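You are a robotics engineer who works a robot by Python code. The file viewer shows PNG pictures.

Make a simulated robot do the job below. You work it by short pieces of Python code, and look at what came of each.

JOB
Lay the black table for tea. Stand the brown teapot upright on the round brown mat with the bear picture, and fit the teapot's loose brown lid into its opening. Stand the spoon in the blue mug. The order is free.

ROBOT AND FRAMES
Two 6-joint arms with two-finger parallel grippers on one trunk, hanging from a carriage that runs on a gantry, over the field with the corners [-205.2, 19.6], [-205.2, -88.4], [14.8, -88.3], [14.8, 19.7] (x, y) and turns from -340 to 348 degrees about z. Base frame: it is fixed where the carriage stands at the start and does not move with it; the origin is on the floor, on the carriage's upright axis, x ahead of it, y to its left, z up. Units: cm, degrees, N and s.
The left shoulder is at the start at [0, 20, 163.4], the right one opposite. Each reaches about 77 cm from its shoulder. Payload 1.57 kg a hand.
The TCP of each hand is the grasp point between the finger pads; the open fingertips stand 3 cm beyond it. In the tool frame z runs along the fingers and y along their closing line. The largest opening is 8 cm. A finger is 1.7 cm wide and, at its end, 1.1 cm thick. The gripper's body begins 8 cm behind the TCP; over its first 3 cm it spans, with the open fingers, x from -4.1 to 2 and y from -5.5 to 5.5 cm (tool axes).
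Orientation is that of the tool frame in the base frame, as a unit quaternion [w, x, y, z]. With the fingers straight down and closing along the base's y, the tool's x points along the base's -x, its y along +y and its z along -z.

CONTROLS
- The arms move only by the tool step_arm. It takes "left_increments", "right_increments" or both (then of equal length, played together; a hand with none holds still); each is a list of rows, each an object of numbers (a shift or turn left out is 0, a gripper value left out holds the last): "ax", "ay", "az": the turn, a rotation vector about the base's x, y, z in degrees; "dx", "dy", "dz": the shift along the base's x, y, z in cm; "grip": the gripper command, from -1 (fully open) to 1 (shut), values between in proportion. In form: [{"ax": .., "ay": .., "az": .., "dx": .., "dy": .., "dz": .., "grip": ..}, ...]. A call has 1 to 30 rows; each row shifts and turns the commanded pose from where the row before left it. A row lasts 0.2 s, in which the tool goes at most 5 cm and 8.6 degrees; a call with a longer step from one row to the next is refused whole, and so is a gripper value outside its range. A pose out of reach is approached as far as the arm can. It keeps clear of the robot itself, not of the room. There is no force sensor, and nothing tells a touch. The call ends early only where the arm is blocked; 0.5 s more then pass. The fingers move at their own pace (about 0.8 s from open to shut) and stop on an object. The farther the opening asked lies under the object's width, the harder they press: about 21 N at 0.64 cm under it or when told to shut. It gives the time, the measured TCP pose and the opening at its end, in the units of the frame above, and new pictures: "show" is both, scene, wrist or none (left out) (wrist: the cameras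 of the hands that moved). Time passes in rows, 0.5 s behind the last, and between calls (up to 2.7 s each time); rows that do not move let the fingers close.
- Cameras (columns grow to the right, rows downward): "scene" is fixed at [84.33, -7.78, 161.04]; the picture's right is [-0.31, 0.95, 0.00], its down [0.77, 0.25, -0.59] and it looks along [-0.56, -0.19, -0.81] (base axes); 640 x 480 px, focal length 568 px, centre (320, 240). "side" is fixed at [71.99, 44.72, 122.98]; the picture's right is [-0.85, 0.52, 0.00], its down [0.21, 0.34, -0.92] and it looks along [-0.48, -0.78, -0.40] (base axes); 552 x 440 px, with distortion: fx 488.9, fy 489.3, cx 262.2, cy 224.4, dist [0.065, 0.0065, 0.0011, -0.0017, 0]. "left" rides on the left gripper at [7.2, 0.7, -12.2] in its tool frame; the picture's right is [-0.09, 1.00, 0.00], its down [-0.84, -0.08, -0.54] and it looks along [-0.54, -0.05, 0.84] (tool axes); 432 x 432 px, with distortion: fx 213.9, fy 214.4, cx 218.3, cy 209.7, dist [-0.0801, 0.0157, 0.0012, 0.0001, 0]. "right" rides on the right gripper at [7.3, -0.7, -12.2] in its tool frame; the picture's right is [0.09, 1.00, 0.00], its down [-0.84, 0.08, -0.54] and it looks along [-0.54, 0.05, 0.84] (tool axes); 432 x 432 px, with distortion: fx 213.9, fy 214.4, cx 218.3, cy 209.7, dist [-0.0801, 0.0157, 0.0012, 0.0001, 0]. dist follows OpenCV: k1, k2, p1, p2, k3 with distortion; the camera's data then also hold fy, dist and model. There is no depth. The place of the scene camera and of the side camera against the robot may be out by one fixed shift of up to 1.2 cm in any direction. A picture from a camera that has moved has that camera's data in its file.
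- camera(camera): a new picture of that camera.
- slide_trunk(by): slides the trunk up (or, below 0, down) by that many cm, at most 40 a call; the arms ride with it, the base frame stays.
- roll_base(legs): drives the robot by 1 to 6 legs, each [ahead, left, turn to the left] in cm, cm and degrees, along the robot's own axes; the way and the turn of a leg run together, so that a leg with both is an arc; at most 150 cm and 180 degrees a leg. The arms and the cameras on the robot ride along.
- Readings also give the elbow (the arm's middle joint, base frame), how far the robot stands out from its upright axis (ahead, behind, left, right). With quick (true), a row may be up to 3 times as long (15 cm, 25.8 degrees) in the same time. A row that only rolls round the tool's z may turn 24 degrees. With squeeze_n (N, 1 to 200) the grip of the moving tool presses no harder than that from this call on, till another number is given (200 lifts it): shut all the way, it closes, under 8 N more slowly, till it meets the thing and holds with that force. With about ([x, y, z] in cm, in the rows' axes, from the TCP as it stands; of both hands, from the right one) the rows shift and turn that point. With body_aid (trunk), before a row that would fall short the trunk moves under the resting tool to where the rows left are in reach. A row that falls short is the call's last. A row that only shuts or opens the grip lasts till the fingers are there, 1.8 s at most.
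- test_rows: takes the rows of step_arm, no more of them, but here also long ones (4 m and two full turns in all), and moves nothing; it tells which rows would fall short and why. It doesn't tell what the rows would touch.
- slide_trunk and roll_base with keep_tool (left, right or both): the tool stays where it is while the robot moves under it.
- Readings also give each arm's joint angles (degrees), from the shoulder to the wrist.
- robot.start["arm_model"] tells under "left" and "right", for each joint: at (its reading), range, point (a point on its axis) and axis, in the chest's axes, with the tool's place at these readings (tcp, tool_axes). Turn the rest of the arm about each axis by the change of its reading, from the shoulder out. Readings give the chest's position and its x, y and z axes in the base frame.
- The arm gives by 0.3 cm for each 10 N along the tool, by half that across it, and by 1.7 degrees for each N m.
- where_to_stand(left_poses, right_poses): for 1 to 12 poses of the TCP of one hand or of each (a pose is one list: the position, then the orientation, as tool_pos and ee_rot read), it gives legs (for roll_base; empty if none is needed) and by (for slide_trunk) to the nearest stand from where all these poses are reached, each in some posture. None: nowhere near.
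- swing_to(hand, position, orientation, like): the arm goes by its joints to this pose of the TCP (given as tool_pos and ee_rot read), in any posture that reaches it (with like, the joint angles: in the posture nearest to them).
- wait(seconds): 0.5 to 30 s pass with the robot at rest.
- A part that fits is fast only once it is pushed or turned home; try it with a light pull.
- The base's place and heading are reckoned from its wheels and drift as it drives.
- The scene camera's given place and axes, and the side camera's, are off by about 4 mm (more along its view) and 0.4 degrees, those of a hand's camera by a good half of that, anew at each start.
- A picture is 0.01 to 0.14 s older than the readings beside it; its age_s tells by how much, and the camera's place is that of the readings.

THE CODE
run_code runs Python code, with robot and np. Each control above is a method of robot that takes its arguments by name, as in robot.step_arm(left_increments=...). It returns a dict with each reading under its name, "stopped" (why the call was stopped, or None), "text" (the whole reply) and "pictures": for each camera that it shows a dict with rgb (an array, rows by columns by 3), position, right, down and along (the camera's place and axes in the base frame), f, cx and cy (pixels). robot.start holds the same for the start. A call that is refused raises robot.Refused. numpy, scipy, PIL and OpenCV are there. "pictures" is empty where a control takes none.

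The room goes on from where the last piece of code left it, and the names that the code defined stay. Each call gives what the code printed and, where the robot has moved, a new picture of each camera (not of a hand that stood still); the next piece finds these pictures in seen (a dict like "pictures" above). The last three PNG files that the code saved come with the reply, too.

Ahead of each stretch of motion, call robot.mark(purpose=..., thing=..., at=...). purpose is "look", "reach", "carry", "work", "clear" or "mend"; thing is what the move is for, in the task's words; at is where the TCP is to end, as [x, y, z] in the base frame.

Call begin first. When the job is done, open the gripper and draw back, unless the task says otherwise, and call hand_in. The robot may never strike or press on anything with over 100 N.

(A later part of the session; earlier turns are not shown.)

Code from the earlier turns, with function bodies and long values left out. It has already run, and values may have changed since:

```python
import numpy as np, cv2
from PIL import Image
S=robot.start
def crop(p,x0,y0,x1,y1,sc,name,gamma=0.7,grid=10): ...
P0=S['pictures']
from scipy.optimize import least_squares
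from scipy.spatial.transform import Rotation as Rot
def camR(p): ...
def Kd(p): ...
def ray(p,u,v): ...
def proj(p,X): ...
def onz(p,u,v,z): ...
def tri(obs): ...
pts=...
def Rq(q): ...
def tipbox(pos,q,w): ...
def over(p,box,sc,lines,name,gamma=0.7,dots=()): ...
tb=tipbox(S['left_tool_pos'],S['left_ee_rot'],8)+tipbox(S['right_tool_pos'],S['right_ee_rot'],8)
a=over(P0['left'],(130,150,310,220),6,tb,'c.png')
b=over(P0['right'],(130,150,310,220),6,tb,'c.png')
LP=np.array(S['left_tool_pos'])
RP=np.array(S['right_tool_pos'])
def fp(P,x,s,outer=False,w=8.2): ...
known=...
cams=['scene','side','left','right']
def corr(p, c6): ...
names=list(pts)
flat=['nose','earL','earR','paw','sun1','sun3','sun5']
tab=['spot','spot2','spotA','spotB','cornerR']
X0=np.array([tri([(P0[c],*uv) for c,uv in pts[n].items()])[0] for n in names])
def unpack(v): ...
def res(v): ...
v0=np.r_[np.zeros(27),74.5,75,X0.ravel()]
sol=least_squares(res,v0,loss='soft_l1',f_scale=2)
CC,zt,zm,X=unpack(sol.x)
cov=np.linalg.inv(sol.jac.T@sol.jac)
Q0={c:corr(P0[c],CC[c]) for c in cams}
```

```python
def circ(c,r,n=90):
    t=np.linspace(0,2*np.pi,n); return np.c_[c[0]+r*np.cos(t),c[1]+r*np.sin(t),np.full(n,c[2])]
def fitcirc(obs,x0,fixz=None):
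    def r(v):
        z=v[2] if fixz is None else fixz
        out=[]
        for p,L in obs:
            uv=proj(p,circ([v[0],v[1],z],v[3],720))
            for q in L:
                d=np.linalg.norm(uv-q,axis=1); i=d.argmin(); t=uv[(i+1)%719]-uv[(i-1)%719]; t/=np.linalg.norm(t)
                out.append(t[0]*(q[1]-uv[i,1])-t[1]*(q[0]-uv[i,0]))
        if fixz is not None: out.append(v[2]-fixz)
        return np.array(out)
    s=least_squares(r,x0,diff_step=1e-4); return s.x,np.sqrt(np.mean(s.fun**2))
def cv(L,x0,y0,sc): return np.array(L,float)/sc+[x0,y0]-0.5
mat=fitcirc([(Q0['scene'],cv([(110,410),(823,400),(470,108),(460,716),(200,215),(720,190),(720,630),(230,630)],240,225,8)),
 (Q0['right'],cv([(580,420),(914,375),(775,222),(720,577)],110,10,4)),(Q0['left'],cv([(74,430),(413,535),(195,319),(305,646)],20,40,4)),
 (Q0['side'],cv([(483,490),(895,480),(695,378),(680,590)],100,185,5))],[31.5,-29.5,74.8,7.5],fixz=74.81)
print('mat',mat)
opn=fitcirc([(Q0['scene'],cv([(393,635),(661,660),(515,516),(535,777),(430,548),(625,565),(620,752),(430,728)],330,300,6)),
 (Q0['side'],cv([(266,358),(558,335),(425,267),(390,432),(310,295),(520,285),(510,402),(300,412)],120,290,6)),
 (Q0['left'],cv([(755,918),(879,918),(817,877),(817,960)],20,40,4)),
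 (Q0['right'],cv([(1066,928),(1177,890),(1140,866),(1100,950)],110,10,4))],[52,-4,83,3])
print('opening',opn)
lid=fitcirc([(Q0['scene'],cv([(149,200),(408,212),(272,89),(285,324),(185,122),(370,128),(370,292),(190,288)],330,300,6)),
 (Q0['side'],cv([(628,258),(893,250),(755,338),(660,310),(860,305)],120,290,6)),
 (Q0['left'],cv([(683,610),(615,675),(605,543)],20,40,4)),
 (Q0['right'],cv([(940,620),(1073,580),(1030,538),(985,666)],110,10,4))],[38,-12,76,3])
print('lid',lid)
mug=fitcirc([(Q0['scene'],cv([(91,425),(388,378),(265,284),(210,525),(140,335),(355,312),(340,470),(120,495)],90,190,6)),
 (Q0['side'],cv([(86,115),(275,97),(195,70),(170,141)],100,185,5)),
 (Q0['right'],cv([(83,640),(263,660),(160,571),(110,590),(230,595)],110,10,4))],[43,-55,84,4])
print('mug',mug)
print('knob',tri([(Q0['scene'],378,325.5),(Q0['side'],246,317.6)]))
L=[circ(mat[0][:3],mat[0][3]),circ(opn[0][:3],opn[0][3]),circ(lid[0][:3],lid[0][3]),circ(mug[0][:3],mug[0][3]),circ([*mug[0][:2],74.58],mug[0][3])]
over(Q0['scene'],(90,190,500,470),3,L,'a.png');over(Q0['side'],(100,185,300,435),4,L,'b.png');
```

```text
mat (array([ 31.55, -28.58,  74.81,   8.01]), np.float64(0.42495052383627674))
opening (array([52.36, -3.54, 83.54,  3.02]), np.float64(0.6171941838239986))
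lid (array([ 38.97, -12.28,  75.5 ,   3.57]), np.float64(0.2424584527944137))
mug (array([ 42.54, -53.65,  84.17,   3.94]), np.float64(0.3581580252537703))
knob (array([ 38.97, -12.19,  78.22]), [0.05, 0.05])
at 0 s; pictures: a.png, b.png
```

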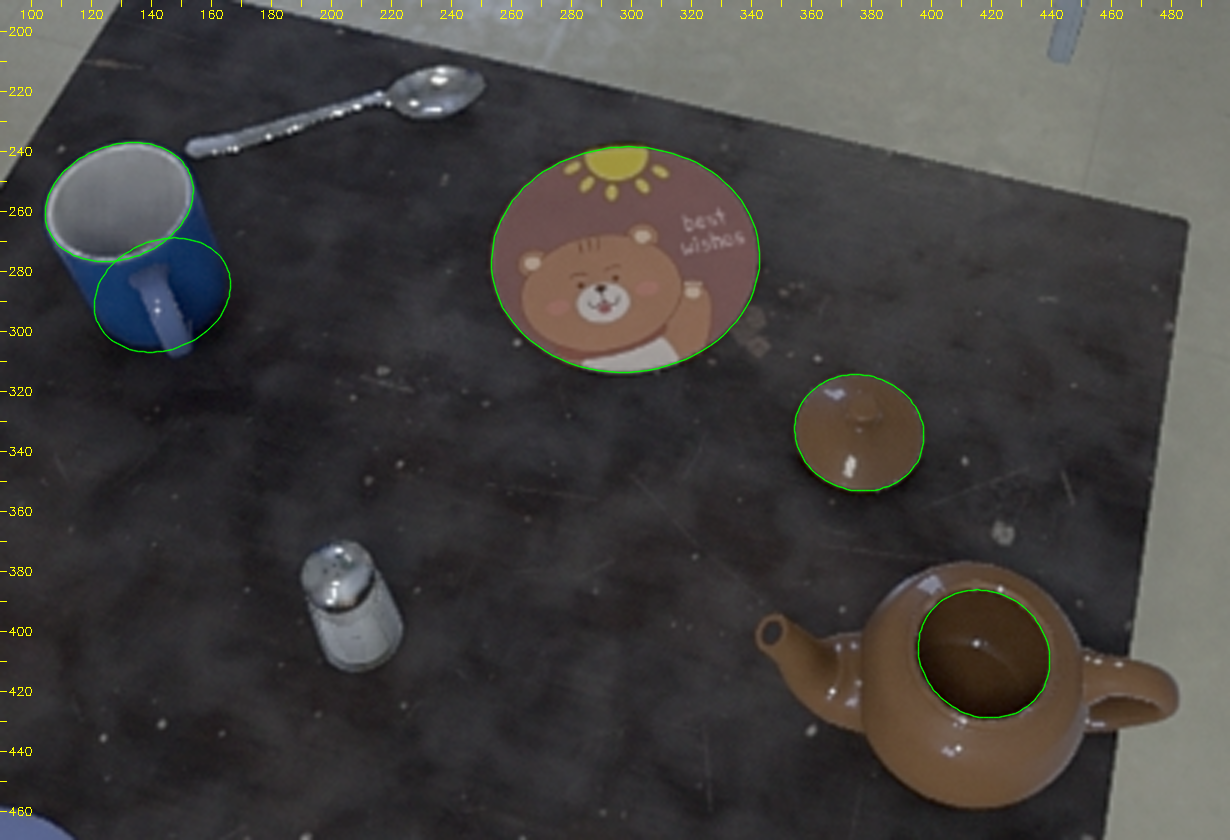

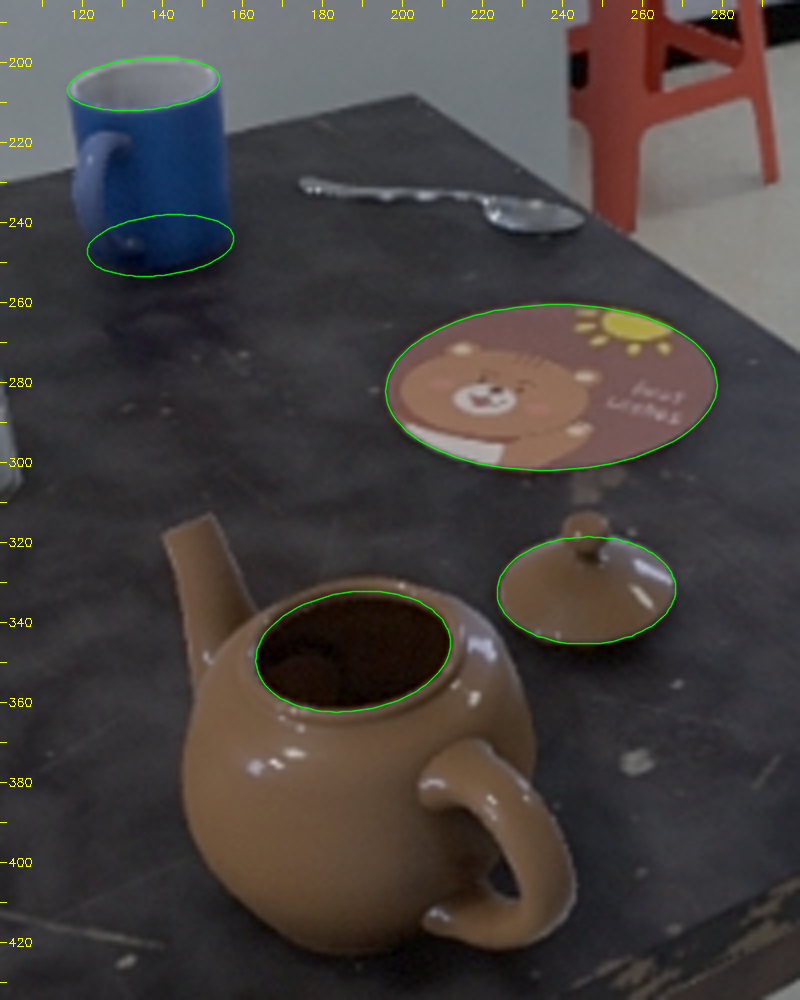

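```python
TP=np.array([52.36,-3.54]); sp=np.array([54.42,-13.15])-TP; hd=-sp/np.linalg.norm(sp); print(hd,np.degrees(np.arctan2(hd[1],hd[0])))
def rect(p,o,ex,ey,xr,yr,sc=40,gamma=0.6):
    xs=np.arange(xr[0],xr[1],1/sc); ys=np.arange(yr[1],yr[0],-1/sc)
    XX,YY=np.meshgrid(xs,ys); W=np.array(o)+XX[...,None]*np.array(ex)+YY[...,None]*np.array(ey)
    uv=proj(p,W.reshape(-1,3)).reshape(*XX.shape,2).astype(np.float32)
    im=cv2.remap(p['rgb'],uv[...,0],uv[...,1],cv2.INTER_CUBIC)
    im=(255*(im/255.)**gamma).astype(np.uint8)
    g=im.copy()
    for x in range(int(np.ceil(xr[0])),int(np.ceil(xr[1]))):
        X=int((x-xr[0])*sc); cv2.line(g,(X,0),(X,g.shape[0]),(0,255,255),1); cv2.putText(im,str(x),(X+2,12),0,0.35,(255,255,0),1)
    for y in range(int(np.ceil(yr[0])),int(np.ceil(yr[1]))):
        Y=int((yr[1]-y)*sc); cv2.line(g,(0,Y),(g.shape[1],Y),(0,255,255),1); cv2.putText(im,str(y),(2,Y-2),0,0.35,(255,255,0),1)
    return cv2.addWeighted(im,0.8,g,0.2,0)
ims=[rect(Q0[c],[*TP,74.58],[*hd,0],[0,0,1],(-11.5,11.5),(-2,12),30) for c in cams]
Image.fromarray(np.vstack([np.hstack(ims[:2]),np.hstack(ims[2:])])).save('a.png')
ims=[rect(Q0[c],[0,0,75.2],[0,1,0],[-1,0,0],(-60,-39),(-36,-20),32) for c in ['scene','side','right']]
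Image.fromarray(np.vstack([np.hstack(ims[:2]),np.hstack([ims[2],ims[2]*0])])).save('b.png')
for n,o in {'end':[('scene',151.3,239),('side',174.5,230.3),('right',143.8,105.3)],'tip':[('scene',251,217),('side',245.8,239.3),('right',235.3,47.3)],'neck':[('scene',217,222),('side',219.5,233.8),('right',202,69)]}.items():
    print(n,tri([(Q0[c],u,v) for c,u,v in o]))
```

```text
[-0.21  0.98] 102.09882869294565
end (array([ 32.81, -57.32,  74.78]), [0.12, 0.09, 0.06])
tip (array([ 22.51, -41.37,  75.98]), [0.28, 0.23, 0.16])
neck (array([ 26.16, -46.67,  76.33]), [0.05, 0.05, 0.03])
at 0 s; pictures: a.png, b.png
```

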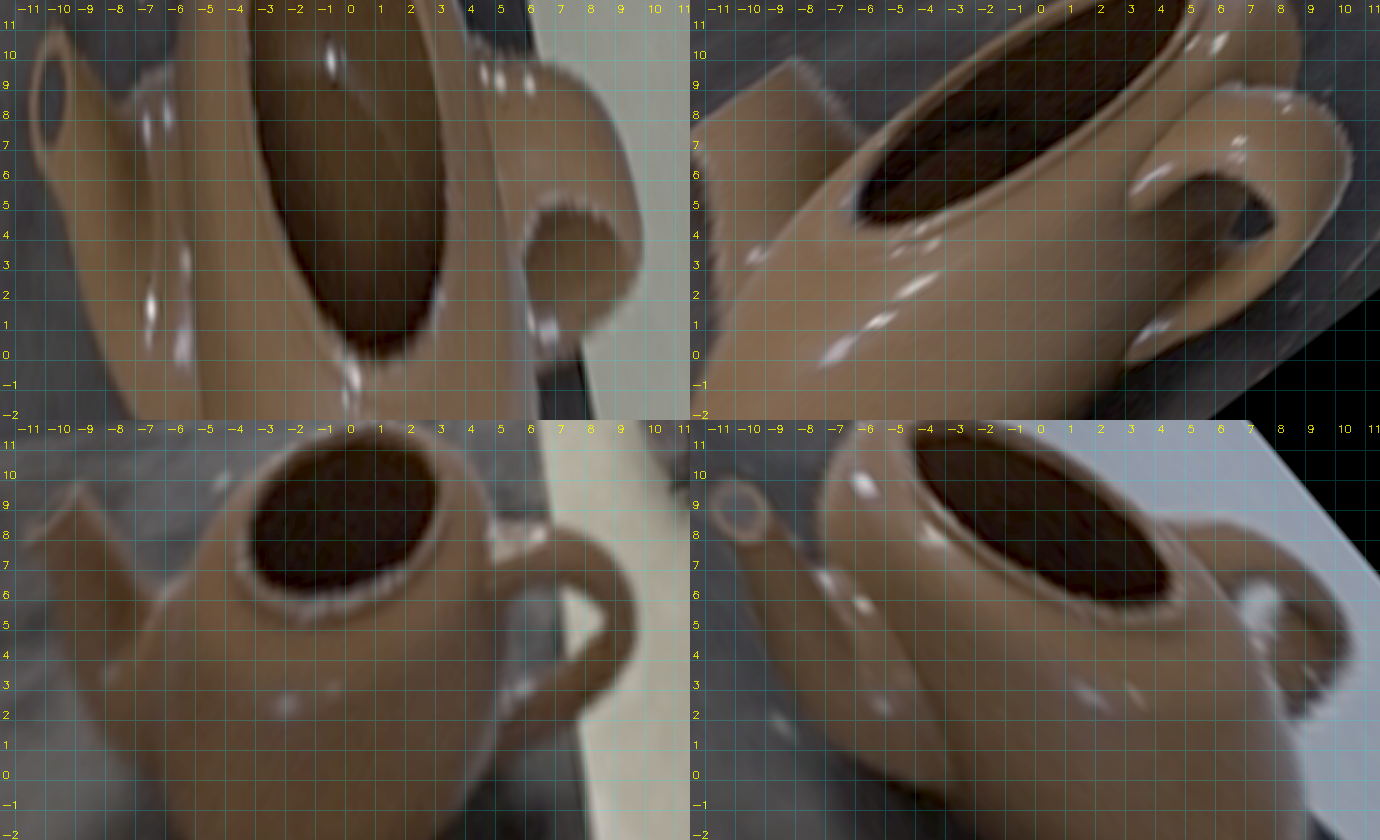

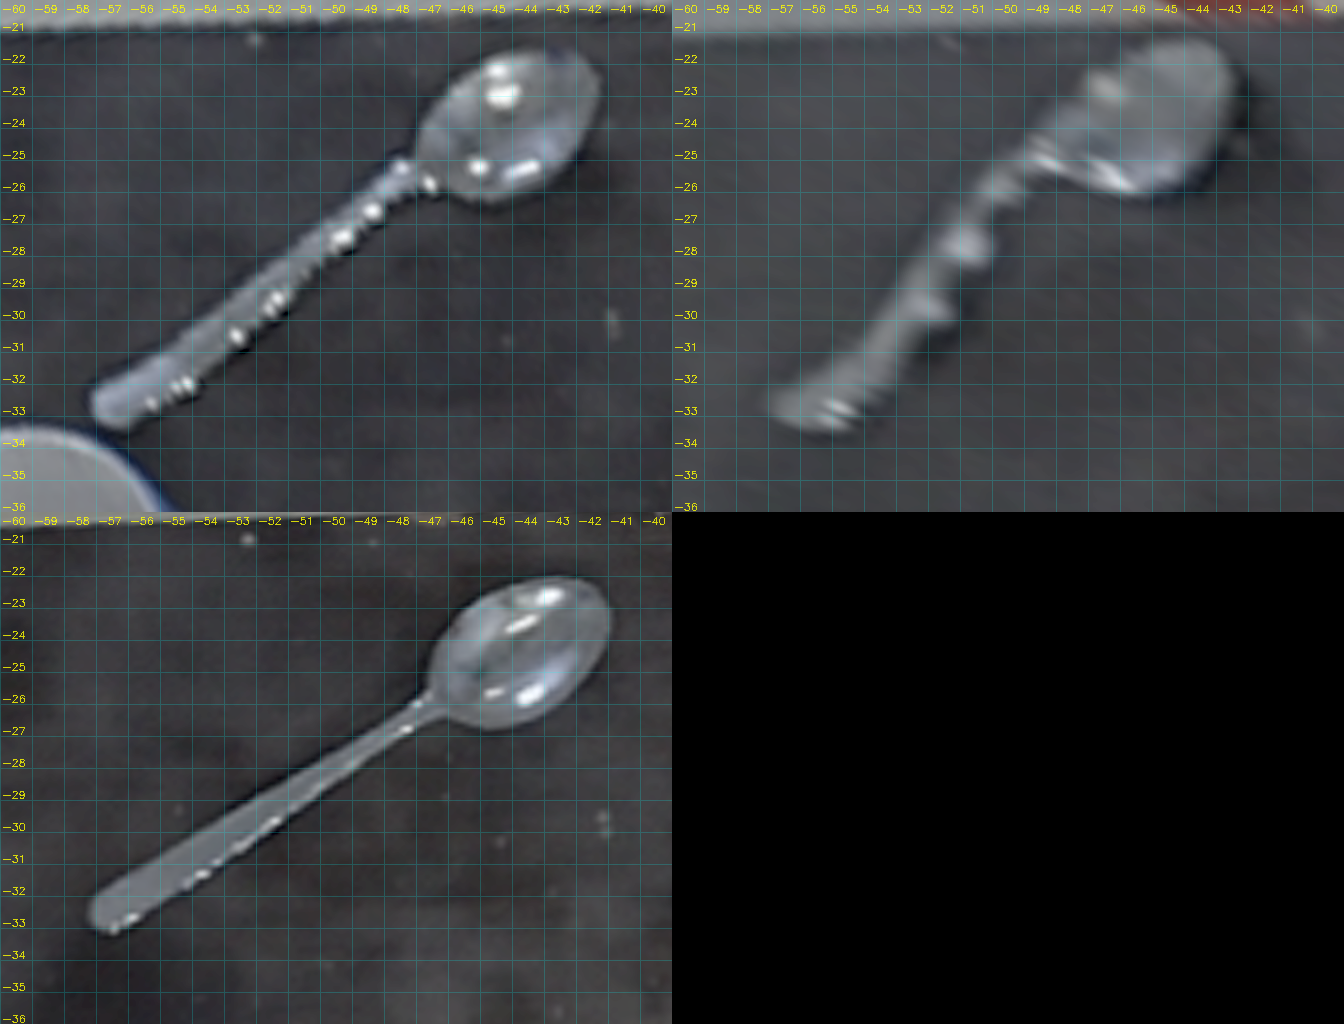

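```python
SE=np.array([32.81,-57.32]); ST=np.array([22.6,-41.4]); sd=(ST-SE)/np.linalg.norm(ST-SE); print(sd,np.degrees(np.arctan2(sd[1],sd[0])))
ims=[rect(Q0[c],[*SE,74.58],[*sd,0],[0,0,1],(-2,21),(-2,5),50) for c in ['scene','side']]
Image.fromarray(np.vstack(ims)).save('a.png')
AM=S['arm_model']; JI=[0,1,3,4,5,6]
def rotm(a,t):
    a=np.array(a,float);a/=np.linalg.norm(a);K=np.array([[0,-a[2],a[1]],[a[2],0,-a[0]],[-a[1],a[0],0]]);return np.eye(3)+np.sin(t)*K+(1-np.cos(t))*K@K
def fk(side,q,jac=False):
    m=AM[side];R=np.eye(3);t=np.zeros(3);ax=[];pp=[]
    for k,j in enumerate(JI):
        a=np.array(m['axis'][j]);p=np.array(m['point'][j])
        ax.append(R@a);pp.append(R@p+t)
        Rj=rotm(a,np.radians(q[k]-m['at'][j])); t=t+R@(p-Rj@p); R=R@Rj
    P=R@np.array(m['tcp'])+t; T=R@np.array(m['tool_axes']).T
    if jac: return P,T,np.array([np.r_[np.cross(a,P-p),a] for a,p in zip(ax,pp)]).T,pp
    return P,T
RNG=np.array([AM['left']['range'][j] for j in JI])
def Rz(d): return rotm([0,0,1],np.radians(d))
def ik(side,P,T,st,q0,it=40):
    # st=(bx,by,heading,H)
    B=Rz(st[2]);P=B.T@(np.array(P)-[st[0],st[1],st[3]]);T=B.T@T;q=np.array(q0,float)
    for i in range(it):
        p,t,J,_=fk(side,q,True);e=np.r_[P-p,20*Rot.from_matrix(T@t.T).as_rotvec()];J[3:]*=20
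        if np.linalg.norm(e)<0.01: break
        dq=np.degrees(J.T@np.linalg.solve(J@J.T+0.3*np.eye(6),e)); dq*=min(1,20/np.abs(dq).max()); q+=dq
    return q,np.linalg.norm(e)
def marg(q): return np.minimum(q-RNG[:,0],RNG[:,1]-q)
def tool(az,tilt):
    # fingers down, leaned by tilt towards azimuth az; camera on the side opposite to az
    return Rz(az)@rotm([0,1,0],-np.radians(tilt))@np.diag([-1,1,-1.])
qL=np.array(S['left_joint angles'])[JI];qR=np.array(S['right_joint angles'])[JI]
print(fk('left',qL),tool(0,30))
for q in ([0,0,0,0,0,0],[0,0,90,0,0,0]): print(fk('left',q,True)[0],np.array(fk('left',q,True)[3]))
def quat(T): q=Rot.from_matrix(T).as_quat(); return [float(q[3]),float(q[0]),float(q[1]),float(q[2])]
print(robot.where_to_stand(left_poses=[[50.8,3.8,80,*quat(tool(-77.9,20))],[30,-21,80.3,*quat(tool(-77.9,20))]],right_poses=[[30.5,-53.7,77.8,*quat(tool(-57.3,0))],[42,-53,90,*quat(tool(-30,70))]])['text'])
```

```text
[-0.54  0.84] 122.67333804432779
(array([ 27.33,  -2.49, -63.41]), array([[-1.,  0., -0.],
       [ 0.,  1.,  0.],
       [ 0.,  0., -1.]])) [[-0.87  0.    0.5 ]
 [ 0.    1.    0.  ]
 [-0.5   0.   -0.87]]
[ -0.    19.96 -76.3 ] [[  0.    19.96   9.52]
 [  0.    19.96   0.  ]
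 [  3.34  19.96 -30.29]
 [  0.    19.96 -37.81]
 [  0.    19.96 -53.8 ]
 [  0.    19.96 -60.8 ]]
[ 49.35  19.96 -33.63] [[  0.    19.96   9.52]
 [  0.    19.96   0.  ]
 [  3.34  19.96 -30.29]
 [ 10.87  19.96 -33.63]
 [ 26.85  19.96 -33.63]
 [ 33.85  19.96 -33.63]]
legs: None
by: None
at 0 s; pictures: scene, side, a.png
```

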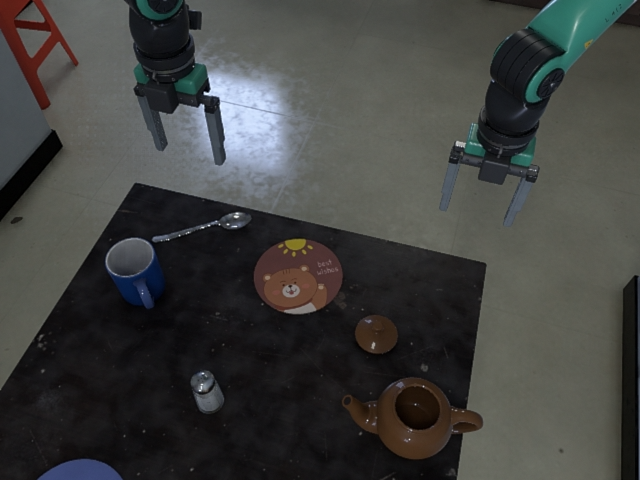

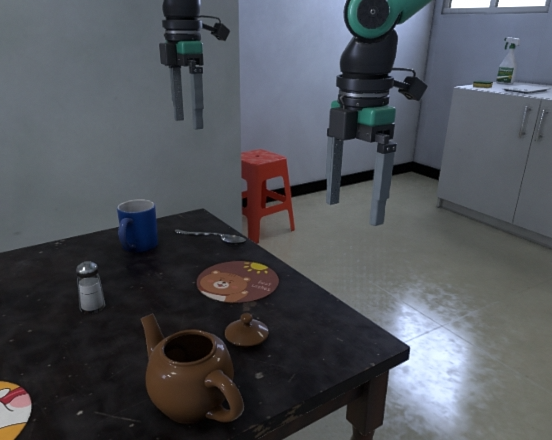

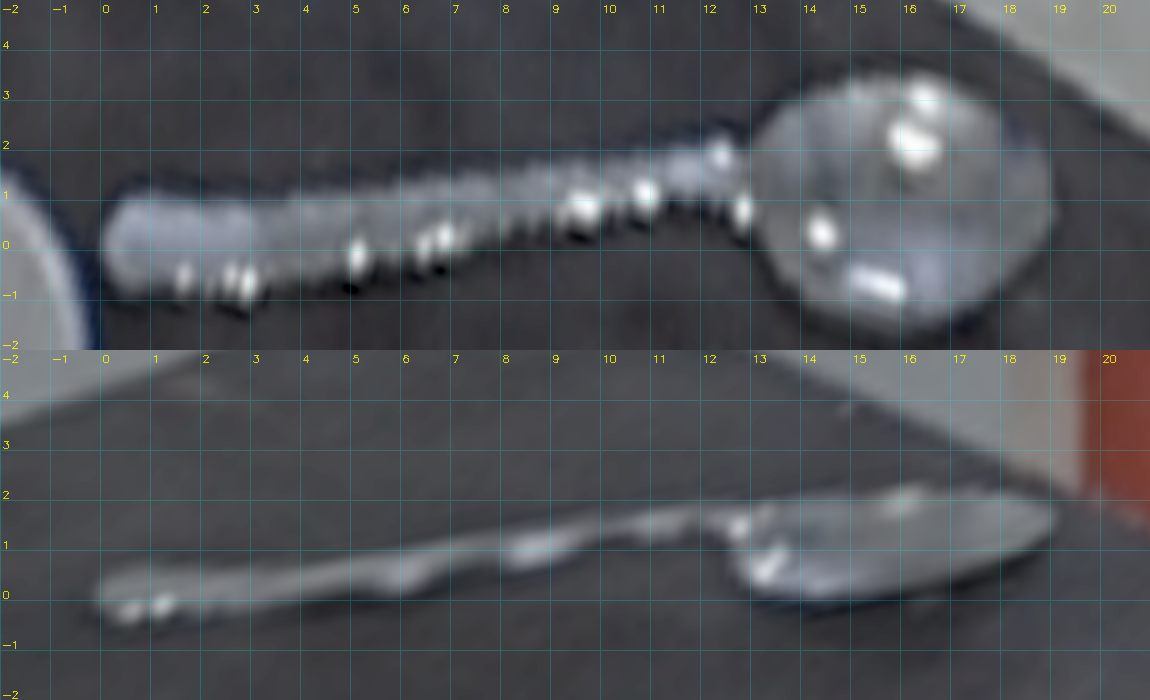

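```python
L1=np.hypot(3.34,30.29);A1=np.degrees(np.arctan2(3.34,30.29));L2=np.hypot(3.34,23.51);A2=np.degrees(np.arctan2(3.34,23.51))
print(fk('left',[0,0,0,0,0,0])[1],fk('right',[0,0,0,0,0,0])[1])
for s in('left','right'): print(fk(s,[0,0,0,0,0,0],True)[2][3:].T)
def wrap(a): return (a+180)%360-180
def aik(side,P,T,st,br=-1):
    B=Rz(st[2]);P=B.T@(np.array(P)-[st[0],st[1],st[3]]);T=B.T@T
    sg=1 if side=='left' else -1
    w=P-22.5*T[:,2]-[0,sg*19.96,0]; az=np.degrees(np.arctan2(w[1],w[0])); d=np.hypot(w[0],w[1]); D=np.linalg.norm(w)
    ext=L1+L2-D; D=min(D,L1+L2-1e-6)
    e=np.degrees(np.arctan2(d,-w[2])); a=np.degrees(np.arccos(np.clip((L1**2+D**2-L2**2)/(2*L1*D),-1,1))); b=np.degrees(np.arccos(np.clip((L2**2+D**2-L1**2)/(2*L2*D),-1,1)))
    q2=e-a-A1; phi=e+b+A2
    F=Rz(az)@rotm([0,1,0],-np.radians(phi)); M=F.T@T@np.diag([-1,1,-1.])
    # M = Rz(r) Ry(-q6) Rz(q7)
    z=M[:,2]; q6=br*np.degrees(np.arccos(np.clip(z[2],-1,1))); r=np.degrees(np.arctan2(-br*z[1],-br*z[0]))
    N=(Rz(r)@rotm([0,1,0],-np.radians(q6))).T@M; q7=np.degrees(np.arctan2(N[1,0],N[0,0]))
    return np.array([sg*az,q2,phi-q2,sg*r,q6,q7]),ext
for s in('left','right'):
    q=[20,10,50,30,-40,25]; P,T=fk(s,q); print(aik(s,P,T,(0,0,0,0)))
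print('salt',tri([(Q0['scene'],202.5,381),(Q0['side'],87,268),(Q0['right'],250,242)]))
```

```text
[[-1.  0. -0.]
 [ 0.  1. -0.]
 [ 0. -0. -1.]] [[-1. -0. -0.]
 [-0.  1.  0.]
 [ 0.  0. -1.]]
[[ 0.  0.  1.]
 [ 0. -1.  0.]
 [ 0. -1. -0.]
 [ 0.  0.  1.]
 [-0. -1.  0.]
 [ 0.  0.  1.]]
[[ 0.  0. -1.]
 [ 0. -1.  0.]
 [ 0. -1. -0.]
 [-0.  0. -1.]
 [ 0. -1. -0.]
 [-0.  0. -1.]]
(array([ 20.  ,   9.99,  50.02,  29.99, -40.01,  25.01]), np.float64(2.560001019084872))
(array([ 20.  ,  10.  ,  49.99,  30.  , -40.  , -24.98]), np.float64(2.5560412126594727))
salt (array([ 57.66, -33.89,  82.26]), [0.08, 0.08, 0.07])
at 0 s; pictures: none, as the robot has not moved
```

```python
_aik=aik
def aik(side,P,T,st,br=-1):
    q,e=_aik(side,P,T,st,br)
    if side=='right': q[5]*=-1
    return q,e
def mg(side,P,T,st,br=-1):
    q,e=aik(side,P,T,st,br); return min(marg(q)[[0,1,3,4,5]].min(),e*6+0, 25)
ZT=74.58; MAT=np.array([31.55,-28.58]); LID=np.array([38.97,-12.24]); MUG=np.array([42.54,-53.65])
def az2(a): return np.array([np.cos(np.radians(a)),np.sin(np.radians(a))])
def tasks(v):
    bx,by,hdg,H,t1,yaw,t2,a2,a3,H2,t3,a4,t4=v; st=(bx,by,hdg,H); st2=(bx,by,hdg,H2)
    T=tool(-77.9,t1); G=np.r_[TP+7.6*hd,ZT+5.8]
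    T2=tool(yaw,t1); G2=np.r_[MAT-7.6*az2(yaw),ZT+6]
    M=[mg('left',G,T,st),mg('left',G-6*T[:,2],T,st),mg('left',G+[0,0,3],T,st),mg('left',(G+G2)/2+[0,0,8],tool((yaw-77.9)/2,t1),st),mg('left',G2,T2,st),mg('left',G2+[0,0,4],T2,st),mg('left',G2-7*T2[:,2],T2,st)]
    T=tool(a2,t2);G=np.r_[LID,78.2]-2.2*T[:,2];T2=tool(a3,t2);G2=np.r_[MAT,86.6]-2.2*T2[:,2]
    M+=[mg('left',G,T,st),mg('left',G+[0,0,9],T,st),mg('left',G2,T2,st),mg('left',G2+[0,0,4],T2,st)]
    T=tool(-57.3,t3);G=np.r_[SE+6.5*sd,77.8]; T2=tool(a4,t4);G2=np.r_[MUG,88]
    M+=[mg('right',G,T,st2),mg('right',G+[0,0,1.5],T,st2),mg('right',G2,T2,st2,1),mg('right',G2+[0,0,10],T2,st2,1)]
    return np.array(M)
from scipy.optimize import differential_evolution
import time
B=[(0,14.5),(-30,19),(-70,20),(125,155),(10,50),(-130,-20),(10,35),(-110,20),(-110,20),(125,155),(0,15),(-80,0),(75,90)]
def obj(v):
    M=tasks(v); return np.log(np.exp(-M/2).sum())*2
t=time.time()
from scipy.optimize import minimize
for v0 in ([13,-5,-20,144,25,-70,30,-50,-70,144,10,-40,80],[13,5,-35,140,25,-70,30,-50,-70,136,14,-40,80]):
    r=minimize(obj,v0,bounds=B,method='L-BFGS-B',options={'maxiter':60,'eps':1e-3}); print(r.x,tasks(r.x),time.time()-t)
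```

```text
[ 14.5   -6.49 -65.82 154.09  10.   -85.31  25.66 -50.5  -70.13 131.83  15.   -34.44  75.  ] [-2.84 -5.67  5.08  1.33 -3.05 12.3   2.87  1.74 15.69 15.39  4.35 -2.07 -2.42 -1.1   8.41] 3.9691338539123535
[ 14.5   -8.41 -57.73 153.87  10.   -82.01  24.66 -50.59 -70.13 135.54  15.   -30.43  75.  ] [-3.86 -5.79  5.17  0.04 -3.01 11.61  2.11  3.51 18.56 14.9   3.71  2.88 -2.85 -2.3  22.  ] 7.93977427482605
at 0 s; pictures: none, as the robot has not moved
```

```python
def soft(M): return np.log(np.exp(-np.array(M)/2).sum())*2
def tL(v,br=-1):
    bx,by,hdg,H,t1,yaw,t2,a2,a3=v; st=(bx,by,hdg,H)
    T=tool(-77.9,t1); G=np.r_[TP+7.6*hd,ZT+5.8]
    T2=tool(yaw,t1); G2=np.r_[MAT-7.6*az2(yaw),ZT+6]
    M=[mg('left',G,T,st,br),mg('left',G-6*T[:,2],T,st,br),mg('left',G+[0,0,3],T,st,br),mg('left',(G+G2)/2+[0,0,8],tool((yaw-77.9)/2,t1),st,br),mg('left',G2,T2,st,br),mg('left',G2+[0,0,4],T2,st,br),mg('left',G2-7*T2[:,2],T2,st,br)]
    T=tool(a2,t2);G=np.r_[LID,78.2]-2.2*T[:,2];T2=tool(a3,t2);G2=np.r_[MAT,86.6]-2.2*T2[:,2]
    M+=[mg('left',G,T,st,br),mg('left',G+[0,0,9],T,st,br),mg('left',G2,T2,st,br),mg('left',G2+[0,0,4],T2,st,br)]
    return np.array(M)
BL=[(0,14.3),(-30,19),(-90,20),(125,158),(10,45),(-170,20),(10,35),(-170,40),(-170,40)]
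for v0 in ([13,5,-60,144,25,-70,30,-50,-70],[13,15,-50,140,35,-70,30,-50,-70],[13,15,-85,140,35,-90,30,-80,-90]):
    r=minimize(lambda v:soft(tL(v)),v0,bounds=BL,method='L-BFGS-B',options={'maxiter':80,'eps':1e-3}); print(r.x,tL(r.x))
def tR(v):
    bx,by,hdg,H2,t3,a4,t4=v; st2=(bx,by,hdg,H2)
    T=tool(-57.3,t3);G=np.r_[SE+6.5*sd,77.8]; T2=tool(a4,t4);G2=np.r_[MUG,88]
    return np.array([mg('right',G,T,st2),mg('right',G+[0,0,1.5],T,st2),mg('right',G2,T2,st2,1),mg('right',G2+[0,0,10],T2,st2,1)])
BR=[(0,14.3),(-60,19),(-60,30),(125,158),(0,12),(-80,20),(75,90)]
for v0 in ([12,-15,0,144,10,-40,80],[12,-30,0,144,10,-10,80]):
    r=minimize(lambda v:soft(tR(v)),v0,bounds=BR,method='L-BFGS-B',options={'maxiter':80,'eps':1e-3}); print(r.x,tR(r.x))
print('flipped')
def tF(v): return np.r_[tL(v[:9],1),tR(np.r_[v[:3],v[9:]])]
for v0 in ([12,-12,0,140,45,-130,30,-130,-150,144,10,-40,80],):
    r=minimize(lambda v:soft(tF(v)),v0,bounds=BL+BR[3:],method='L-BFGS-B',options={'maxiter':80,'eps':1e-3}); print(r.x,tF(r.x))
```

```text
[ 14.3   -2.15 -80.45 154.34  10.   -93.51  22.37 -63.19 -96.08] [-2.28 -5.42  4.25  1.83 -3.26 13.29  3.9   4.08 21.15 16.81  5.35]
[ 14.3   19.   -66.6  140.92  41.46 -91.09  35.   -80.79 -91.1 ] [11.27 -3.74  5.52  9.32 -2.24 16.53 19.05 23.61 -0.65  3.8   5.85]
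[ 14.3   19.   -66.6  140.92  41.45 -91.09  35.   -80.77 -91.14] [11.27 -3.74  5.52  9.32 -2.24 16.53 19.04 23.61 -0.65  3.8   5.85]
[ 14.3  -26.91  28.42 145.56  12.   -35.03  75.  ] [16.32 12.72 14.22 17.33]
[ 13.82 -27.18  30.   145.56  12.   -35.02  75.  ] [16.32 12.72 14.22 17.34]
flipped
[ 14.3  -17.66  12.42 132.06  33.75 -91.03  35.   -75.06 -95.43 146.09  12.   -36.55  75.  ] [10.92 17.08 17.35  9.51 15.08 14.49 16.58 17.94 15.58 13.77 14.16 11.46  7.24  8.58 25.  ]
at 0 s; pictures: none, as the robot has not moved
```

```python
BL[3]=(105,158)
for base in ([0,0,0],[8,-8,0],[10,-12,0],[13,-14,0]):
    r=minimize(lambda v:soft(tL(np.r_[base,v],1)),[122,40,-91,30,-80,-100],bounds=BL[3:],method='L-BFGS-B',options={'maxiter':80,'eps':1e-3}); print(base,r.x,tL(np.r_[base,r.x],1))
    r=minimize(lambda v:soft(tR(np.r_[base,v])),[137,10,-40,80],bounds=BR[3:],method='L-BFGS-B',options={'maxiter':80,'eps':1e-3}); print('     ',r.x,tR(np.r_[base,r.x]))
help(robot.step_arm)
print([a for a in dir(robot) if not a.startswith('_')])
```

```text
[0, 0, 0] [ 118.76   39.56 -105.2    35.    -83.78 -108.46] [11.94 19.33 18.74 14.41 20.82 20.46 17.41 13.11 11.38 15.11 15.19]
      [137.51  12.   -41.38  75.  ] [ 1.13 -2.09 -1.66  6.42]
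[8, -8, 0] [ 130.15   38.49 -102.88   35.    -87.58 -114.41] [16.3  21.32 22.45 17.09 20.53 19.55 21.07 16.99 16.82 16.88 17.13]
      [143.43  12.   -36.82  75.  ] [ 5.88  0.5   1.35 21.9 ]
[10, -12, 0] [ 131.38   39.53  -93.97   35.    -82.7  -107.85] [16.06 19.14 23.48 16.28 19.9  18.55 20.84 17.19 16.97 15.66 16.08]
      [144.67  12.   -33.69  75.  ] [ 6.83  1.91  2.94 25.  ]
[13, -14, 0] [ 133.72   39.27  -93.92   35.    -85.14 -111.68] [16.98 18.8  22.94 17.21 20.67 18.87 21.08 18.53 18.06 16.55 16.92]
      [145.43  12.   -33.69  75.  ] [ 8.34  3.7   4.85 25.  ]
Help on function call in module __main__:

call(**given)

['Refused', 'start']
at 0 s; pictures: none, as the robot has not moved
```

```python
FL=np.diag([-1,-1,1.])
for base in ([14,-20,15],[14,-20,25],[14,-24,20],[14,-26,0]):
    r=minimize(lambda v:soft(tL(np.r_[base,v],1)),[130,40,-91,30,-80,-100],bounds=BL[3:],method='L-BFGS-B',options={'maxiter':80,'eps':1e-3}); print(base,r.x,tL(np.r_[base,r.x],1))
    r=minimize(lambda v:soft(tR(np.r_[base,v])),[145,10,-40,80],bounds=BR[3:],method='L-BFGS-B',options={'maxiter':80,'eps':1e-3}); print('     ',r.x,tR(np.r_[base,r.x]))
st=(14,-20,20,128)
for fl in (np.eye(3),FL):
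    T=tool(-77.9,35);G=np.r_[TP+7.6*hd,ZT+5.8]; print('pick',aik('left',G,T@fl,st,1))
    T=tool(-95,35);G=np.r_[MAT-7.6*az2(-95),ZT+6]; print('place',aik('left',G,T@fl,st,1))
    T=tool(-90,28);G=np.r_[LID,78.2]-2.2*T[:,2]; print('lid',aik('left',G,T@fl,st,1))
    T=tool(-110,28);G=np.r_[MAT,86.6]-2.2*T[:,2]; print('lid on',aik('left',G,T@fl,st,1))
st=(14,-20,20,146)
T=tool(-57.3,10);G=np.r_[SE+6*sd,77.8]-3*T[:,2]*[1,1,0]; print(aik('right',G,T,st))
T=tool(-35,75);G=np.r_[MUG,88]; print(aik('right',G,T,st,1))
```

```text
[14, -20, 15] [128.93  37.69 -71.43  35.   -59.75 -85.88] [ 8.05 14.64 18.17  7.24 11.75 10.53 15.17 14.7  14.82 11.59 11.11]
      [146.12  12.   -31.58  75.  ] [12.35  8.28  9.66 25.  ]
[14, -20, 25] [125.57  36.06 -65.3   35.   -51.17 -74.79] [ 3.28 12.31 11.95  2.6   7.31  6.82 11.28 11.36 11.09  8.04  6.49]
      [146.19  12.   -37.73  75.  ] [12.97  8.93 10.33 25.  ]
[14, -24, 20] [127.92  30.89 -64.51  35.   -49.11 -74.63] [ 1.68 12.12 10.72  0.75  5.23  4.88  8.58 13.62 13.88 10.02  9.3 ]
      [146.02  12.   -26.64  75.  ] [14.08 10.25 11.73 25.  ]
[14, -26, 0] [133.82  31.31 -71.92  35.   -59.23 -91.44] [ 7.54 12.78 13.34  6.38 10.5   9.09 12.92 18.81 17.81 15.7  16.13]
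      [146.54  12.   -15.08  75.  ] [ 8.38  4.21  5.55 25.  ]
pick (array([   3.47,   41.09,   35.88, -145.67,   85.72,   73.29]), np.float64(0.9367473704390719))
place (array([ -34.79,    0.02,  101.2 , -145.5 ,   93.66,  104.41]), np.float64(14.56303390311487))
lid (array([ -18.92,    9.12,   92.32, -151.48,  100.59,   94.48]), np.float64(11.853419269292587))
lid on (array([ -50.11,   14.38,  105.77, -150.14,  111.85,  113.49]), np.float64(16.043890015836787))
pick (array([   3.47,   41.09,   35.88, -145.67,   85.72, -106.71]), np.float64(0.9367473704390719))
place (array([ -34.79,    0.02,  101.2 , -145.5 ,   93.66,  -75.59]), np.float64(14.56303390311487))
lid (array([ -18.92,    9.12,   92.32, -151.48,  100.59,  -85.52]), np.float64(11.853419269292587))
lid on (array([ -50.11,   14.38,  105.77, -150.14,  111.85,  -66.51]), np.float64(16.043890015836787))
(array([ 77.02, -17.21,  72.54,  -0.07, -45.33,   0.33]), np.float64(6.722484586543722))
(array([ 51.84, -14.43,  44.56,   4.33,  44.93,  -2.25]), np.float64(1.8404545669853292))
at 0 s; pictures: none, as the robot has not moved
```

```python
GS=np.r_[SE+6*sd,77.7]
robot.mark(purpose='reach',thing='spoon',at=GS.round(1).tolist())
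r=robot.roll_base(legs=[[11.5,-20.8,15]])
print(r['text']); R1=r
```

```text
time_s: 1.9
left_tool_pos: [40.92, -14.13, 100.01]
left_ee_rot: [0.0, -0.129, 0.992, 0.0]
left_grip_width: 7.99
left_joint angles: [-39.4, 31.0, 0.0, 22.5, 0.0, -53.5, 39.4]
left_elbow: [25.67, -7.1, 139.21]
right_tool_pos: [57.91, -51.82, 105.75]
right_ee_rot: [0.0, -0.13, 0.992, 0.0]
right_grip_width: 8.01
right_joint angles: [34.4, 45.3, 0.0, 9.7, 0.0, -55.0, -34.4]
right_elbow: [41.43, -45.84, 144.55]
trunk travel left (down, up): [-63.4, 0.2]
robot x, y, heading: [14.06, -18.97, 14.9]
stands out: [39.1, 9.4, 28.8, 48.7]
chest position: [13.91, -18.73, 163.45]
chest axes: [[0.9664, 0.2569, 0.0], [-0.2569, 0.9664, 0.0], [0.0, 0.0, 1.0]]
at 2 s; pictures: scene, right, left, side
```

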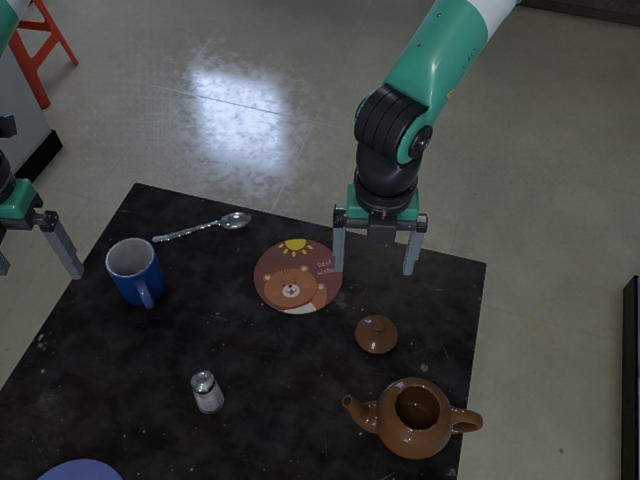

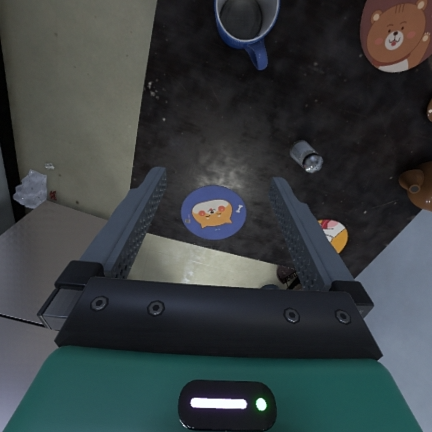

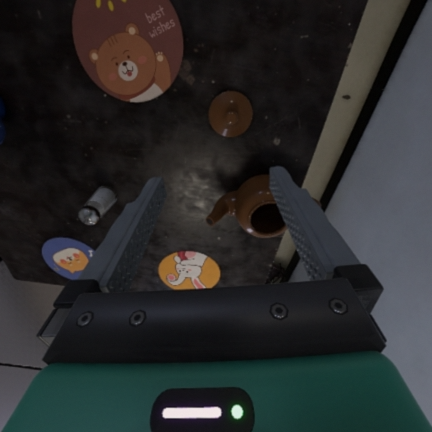

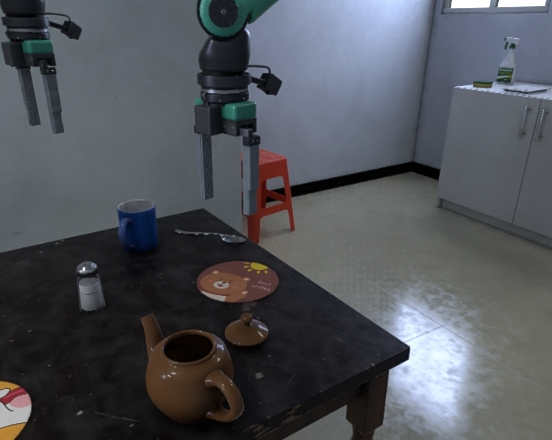

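```python
def Qs(P): return {c:corr(p,CC[c]) for c,p in P.items()}
Q1=Qs(seen)
print({c:(p['position'],p['age_s']) for c,p in seen.items()})
print('wall',onz(Q0['scene'],625,287,0),onz(Q0['scene'],622,470,0),onz(Q0['left'],340,130,0))
print('wall right',onz(Q0['scene'],62,147,0),onz(Q0['scene'],0,215,0))
W={n:x for n,x in zip(names,X)}
tb=tipbox(R1['left_tool_pos'],R1['left_ee_rot'],8.2)+tipbox(R1['right_tool_pos'],R1['right_ee_rot'],8.2)
over(Q1['left'],(60,0,320,250),4,L,'a.png',gamma=0.5,dots=list(W.values()))
a=over(Q1['right'],(200,0,432,100),5,L,'b.png',gamma=0.6,dots=list(W.values()))
a=over(Q1['scene'],(320,240,430,290),8,tb,'c.png'); b=over(Q1['side'],(175,175,285,225),8,tb,'c.png');c=over(Q1['side'],(0,100,110,150),8,tb,'c.png')
Image.fromarray(np.vstack([a,b,c])).save('c.png')
```

```text
{'scene': (array([ 84.33,  -7.78, 161.04]), 0.049), 'right': (array([ 50.89, -54.42, 117.79]), 0.032), 'left': (array([ 33.85, -15.18, 112.21]), 0.039), 'side': (array([ 71.99,  44.72, 122.98]), 0.092)}
wall [-42.95  58.1    0.  ] [18.39 57.61  0.  ] [49.2  59.13 -0.  ]
wall right [ -41.58 -156.13    0.  ] [  -4.33 -157.67    0.  ]
at 2 s; pictures: a.png, b.png, c.png
```

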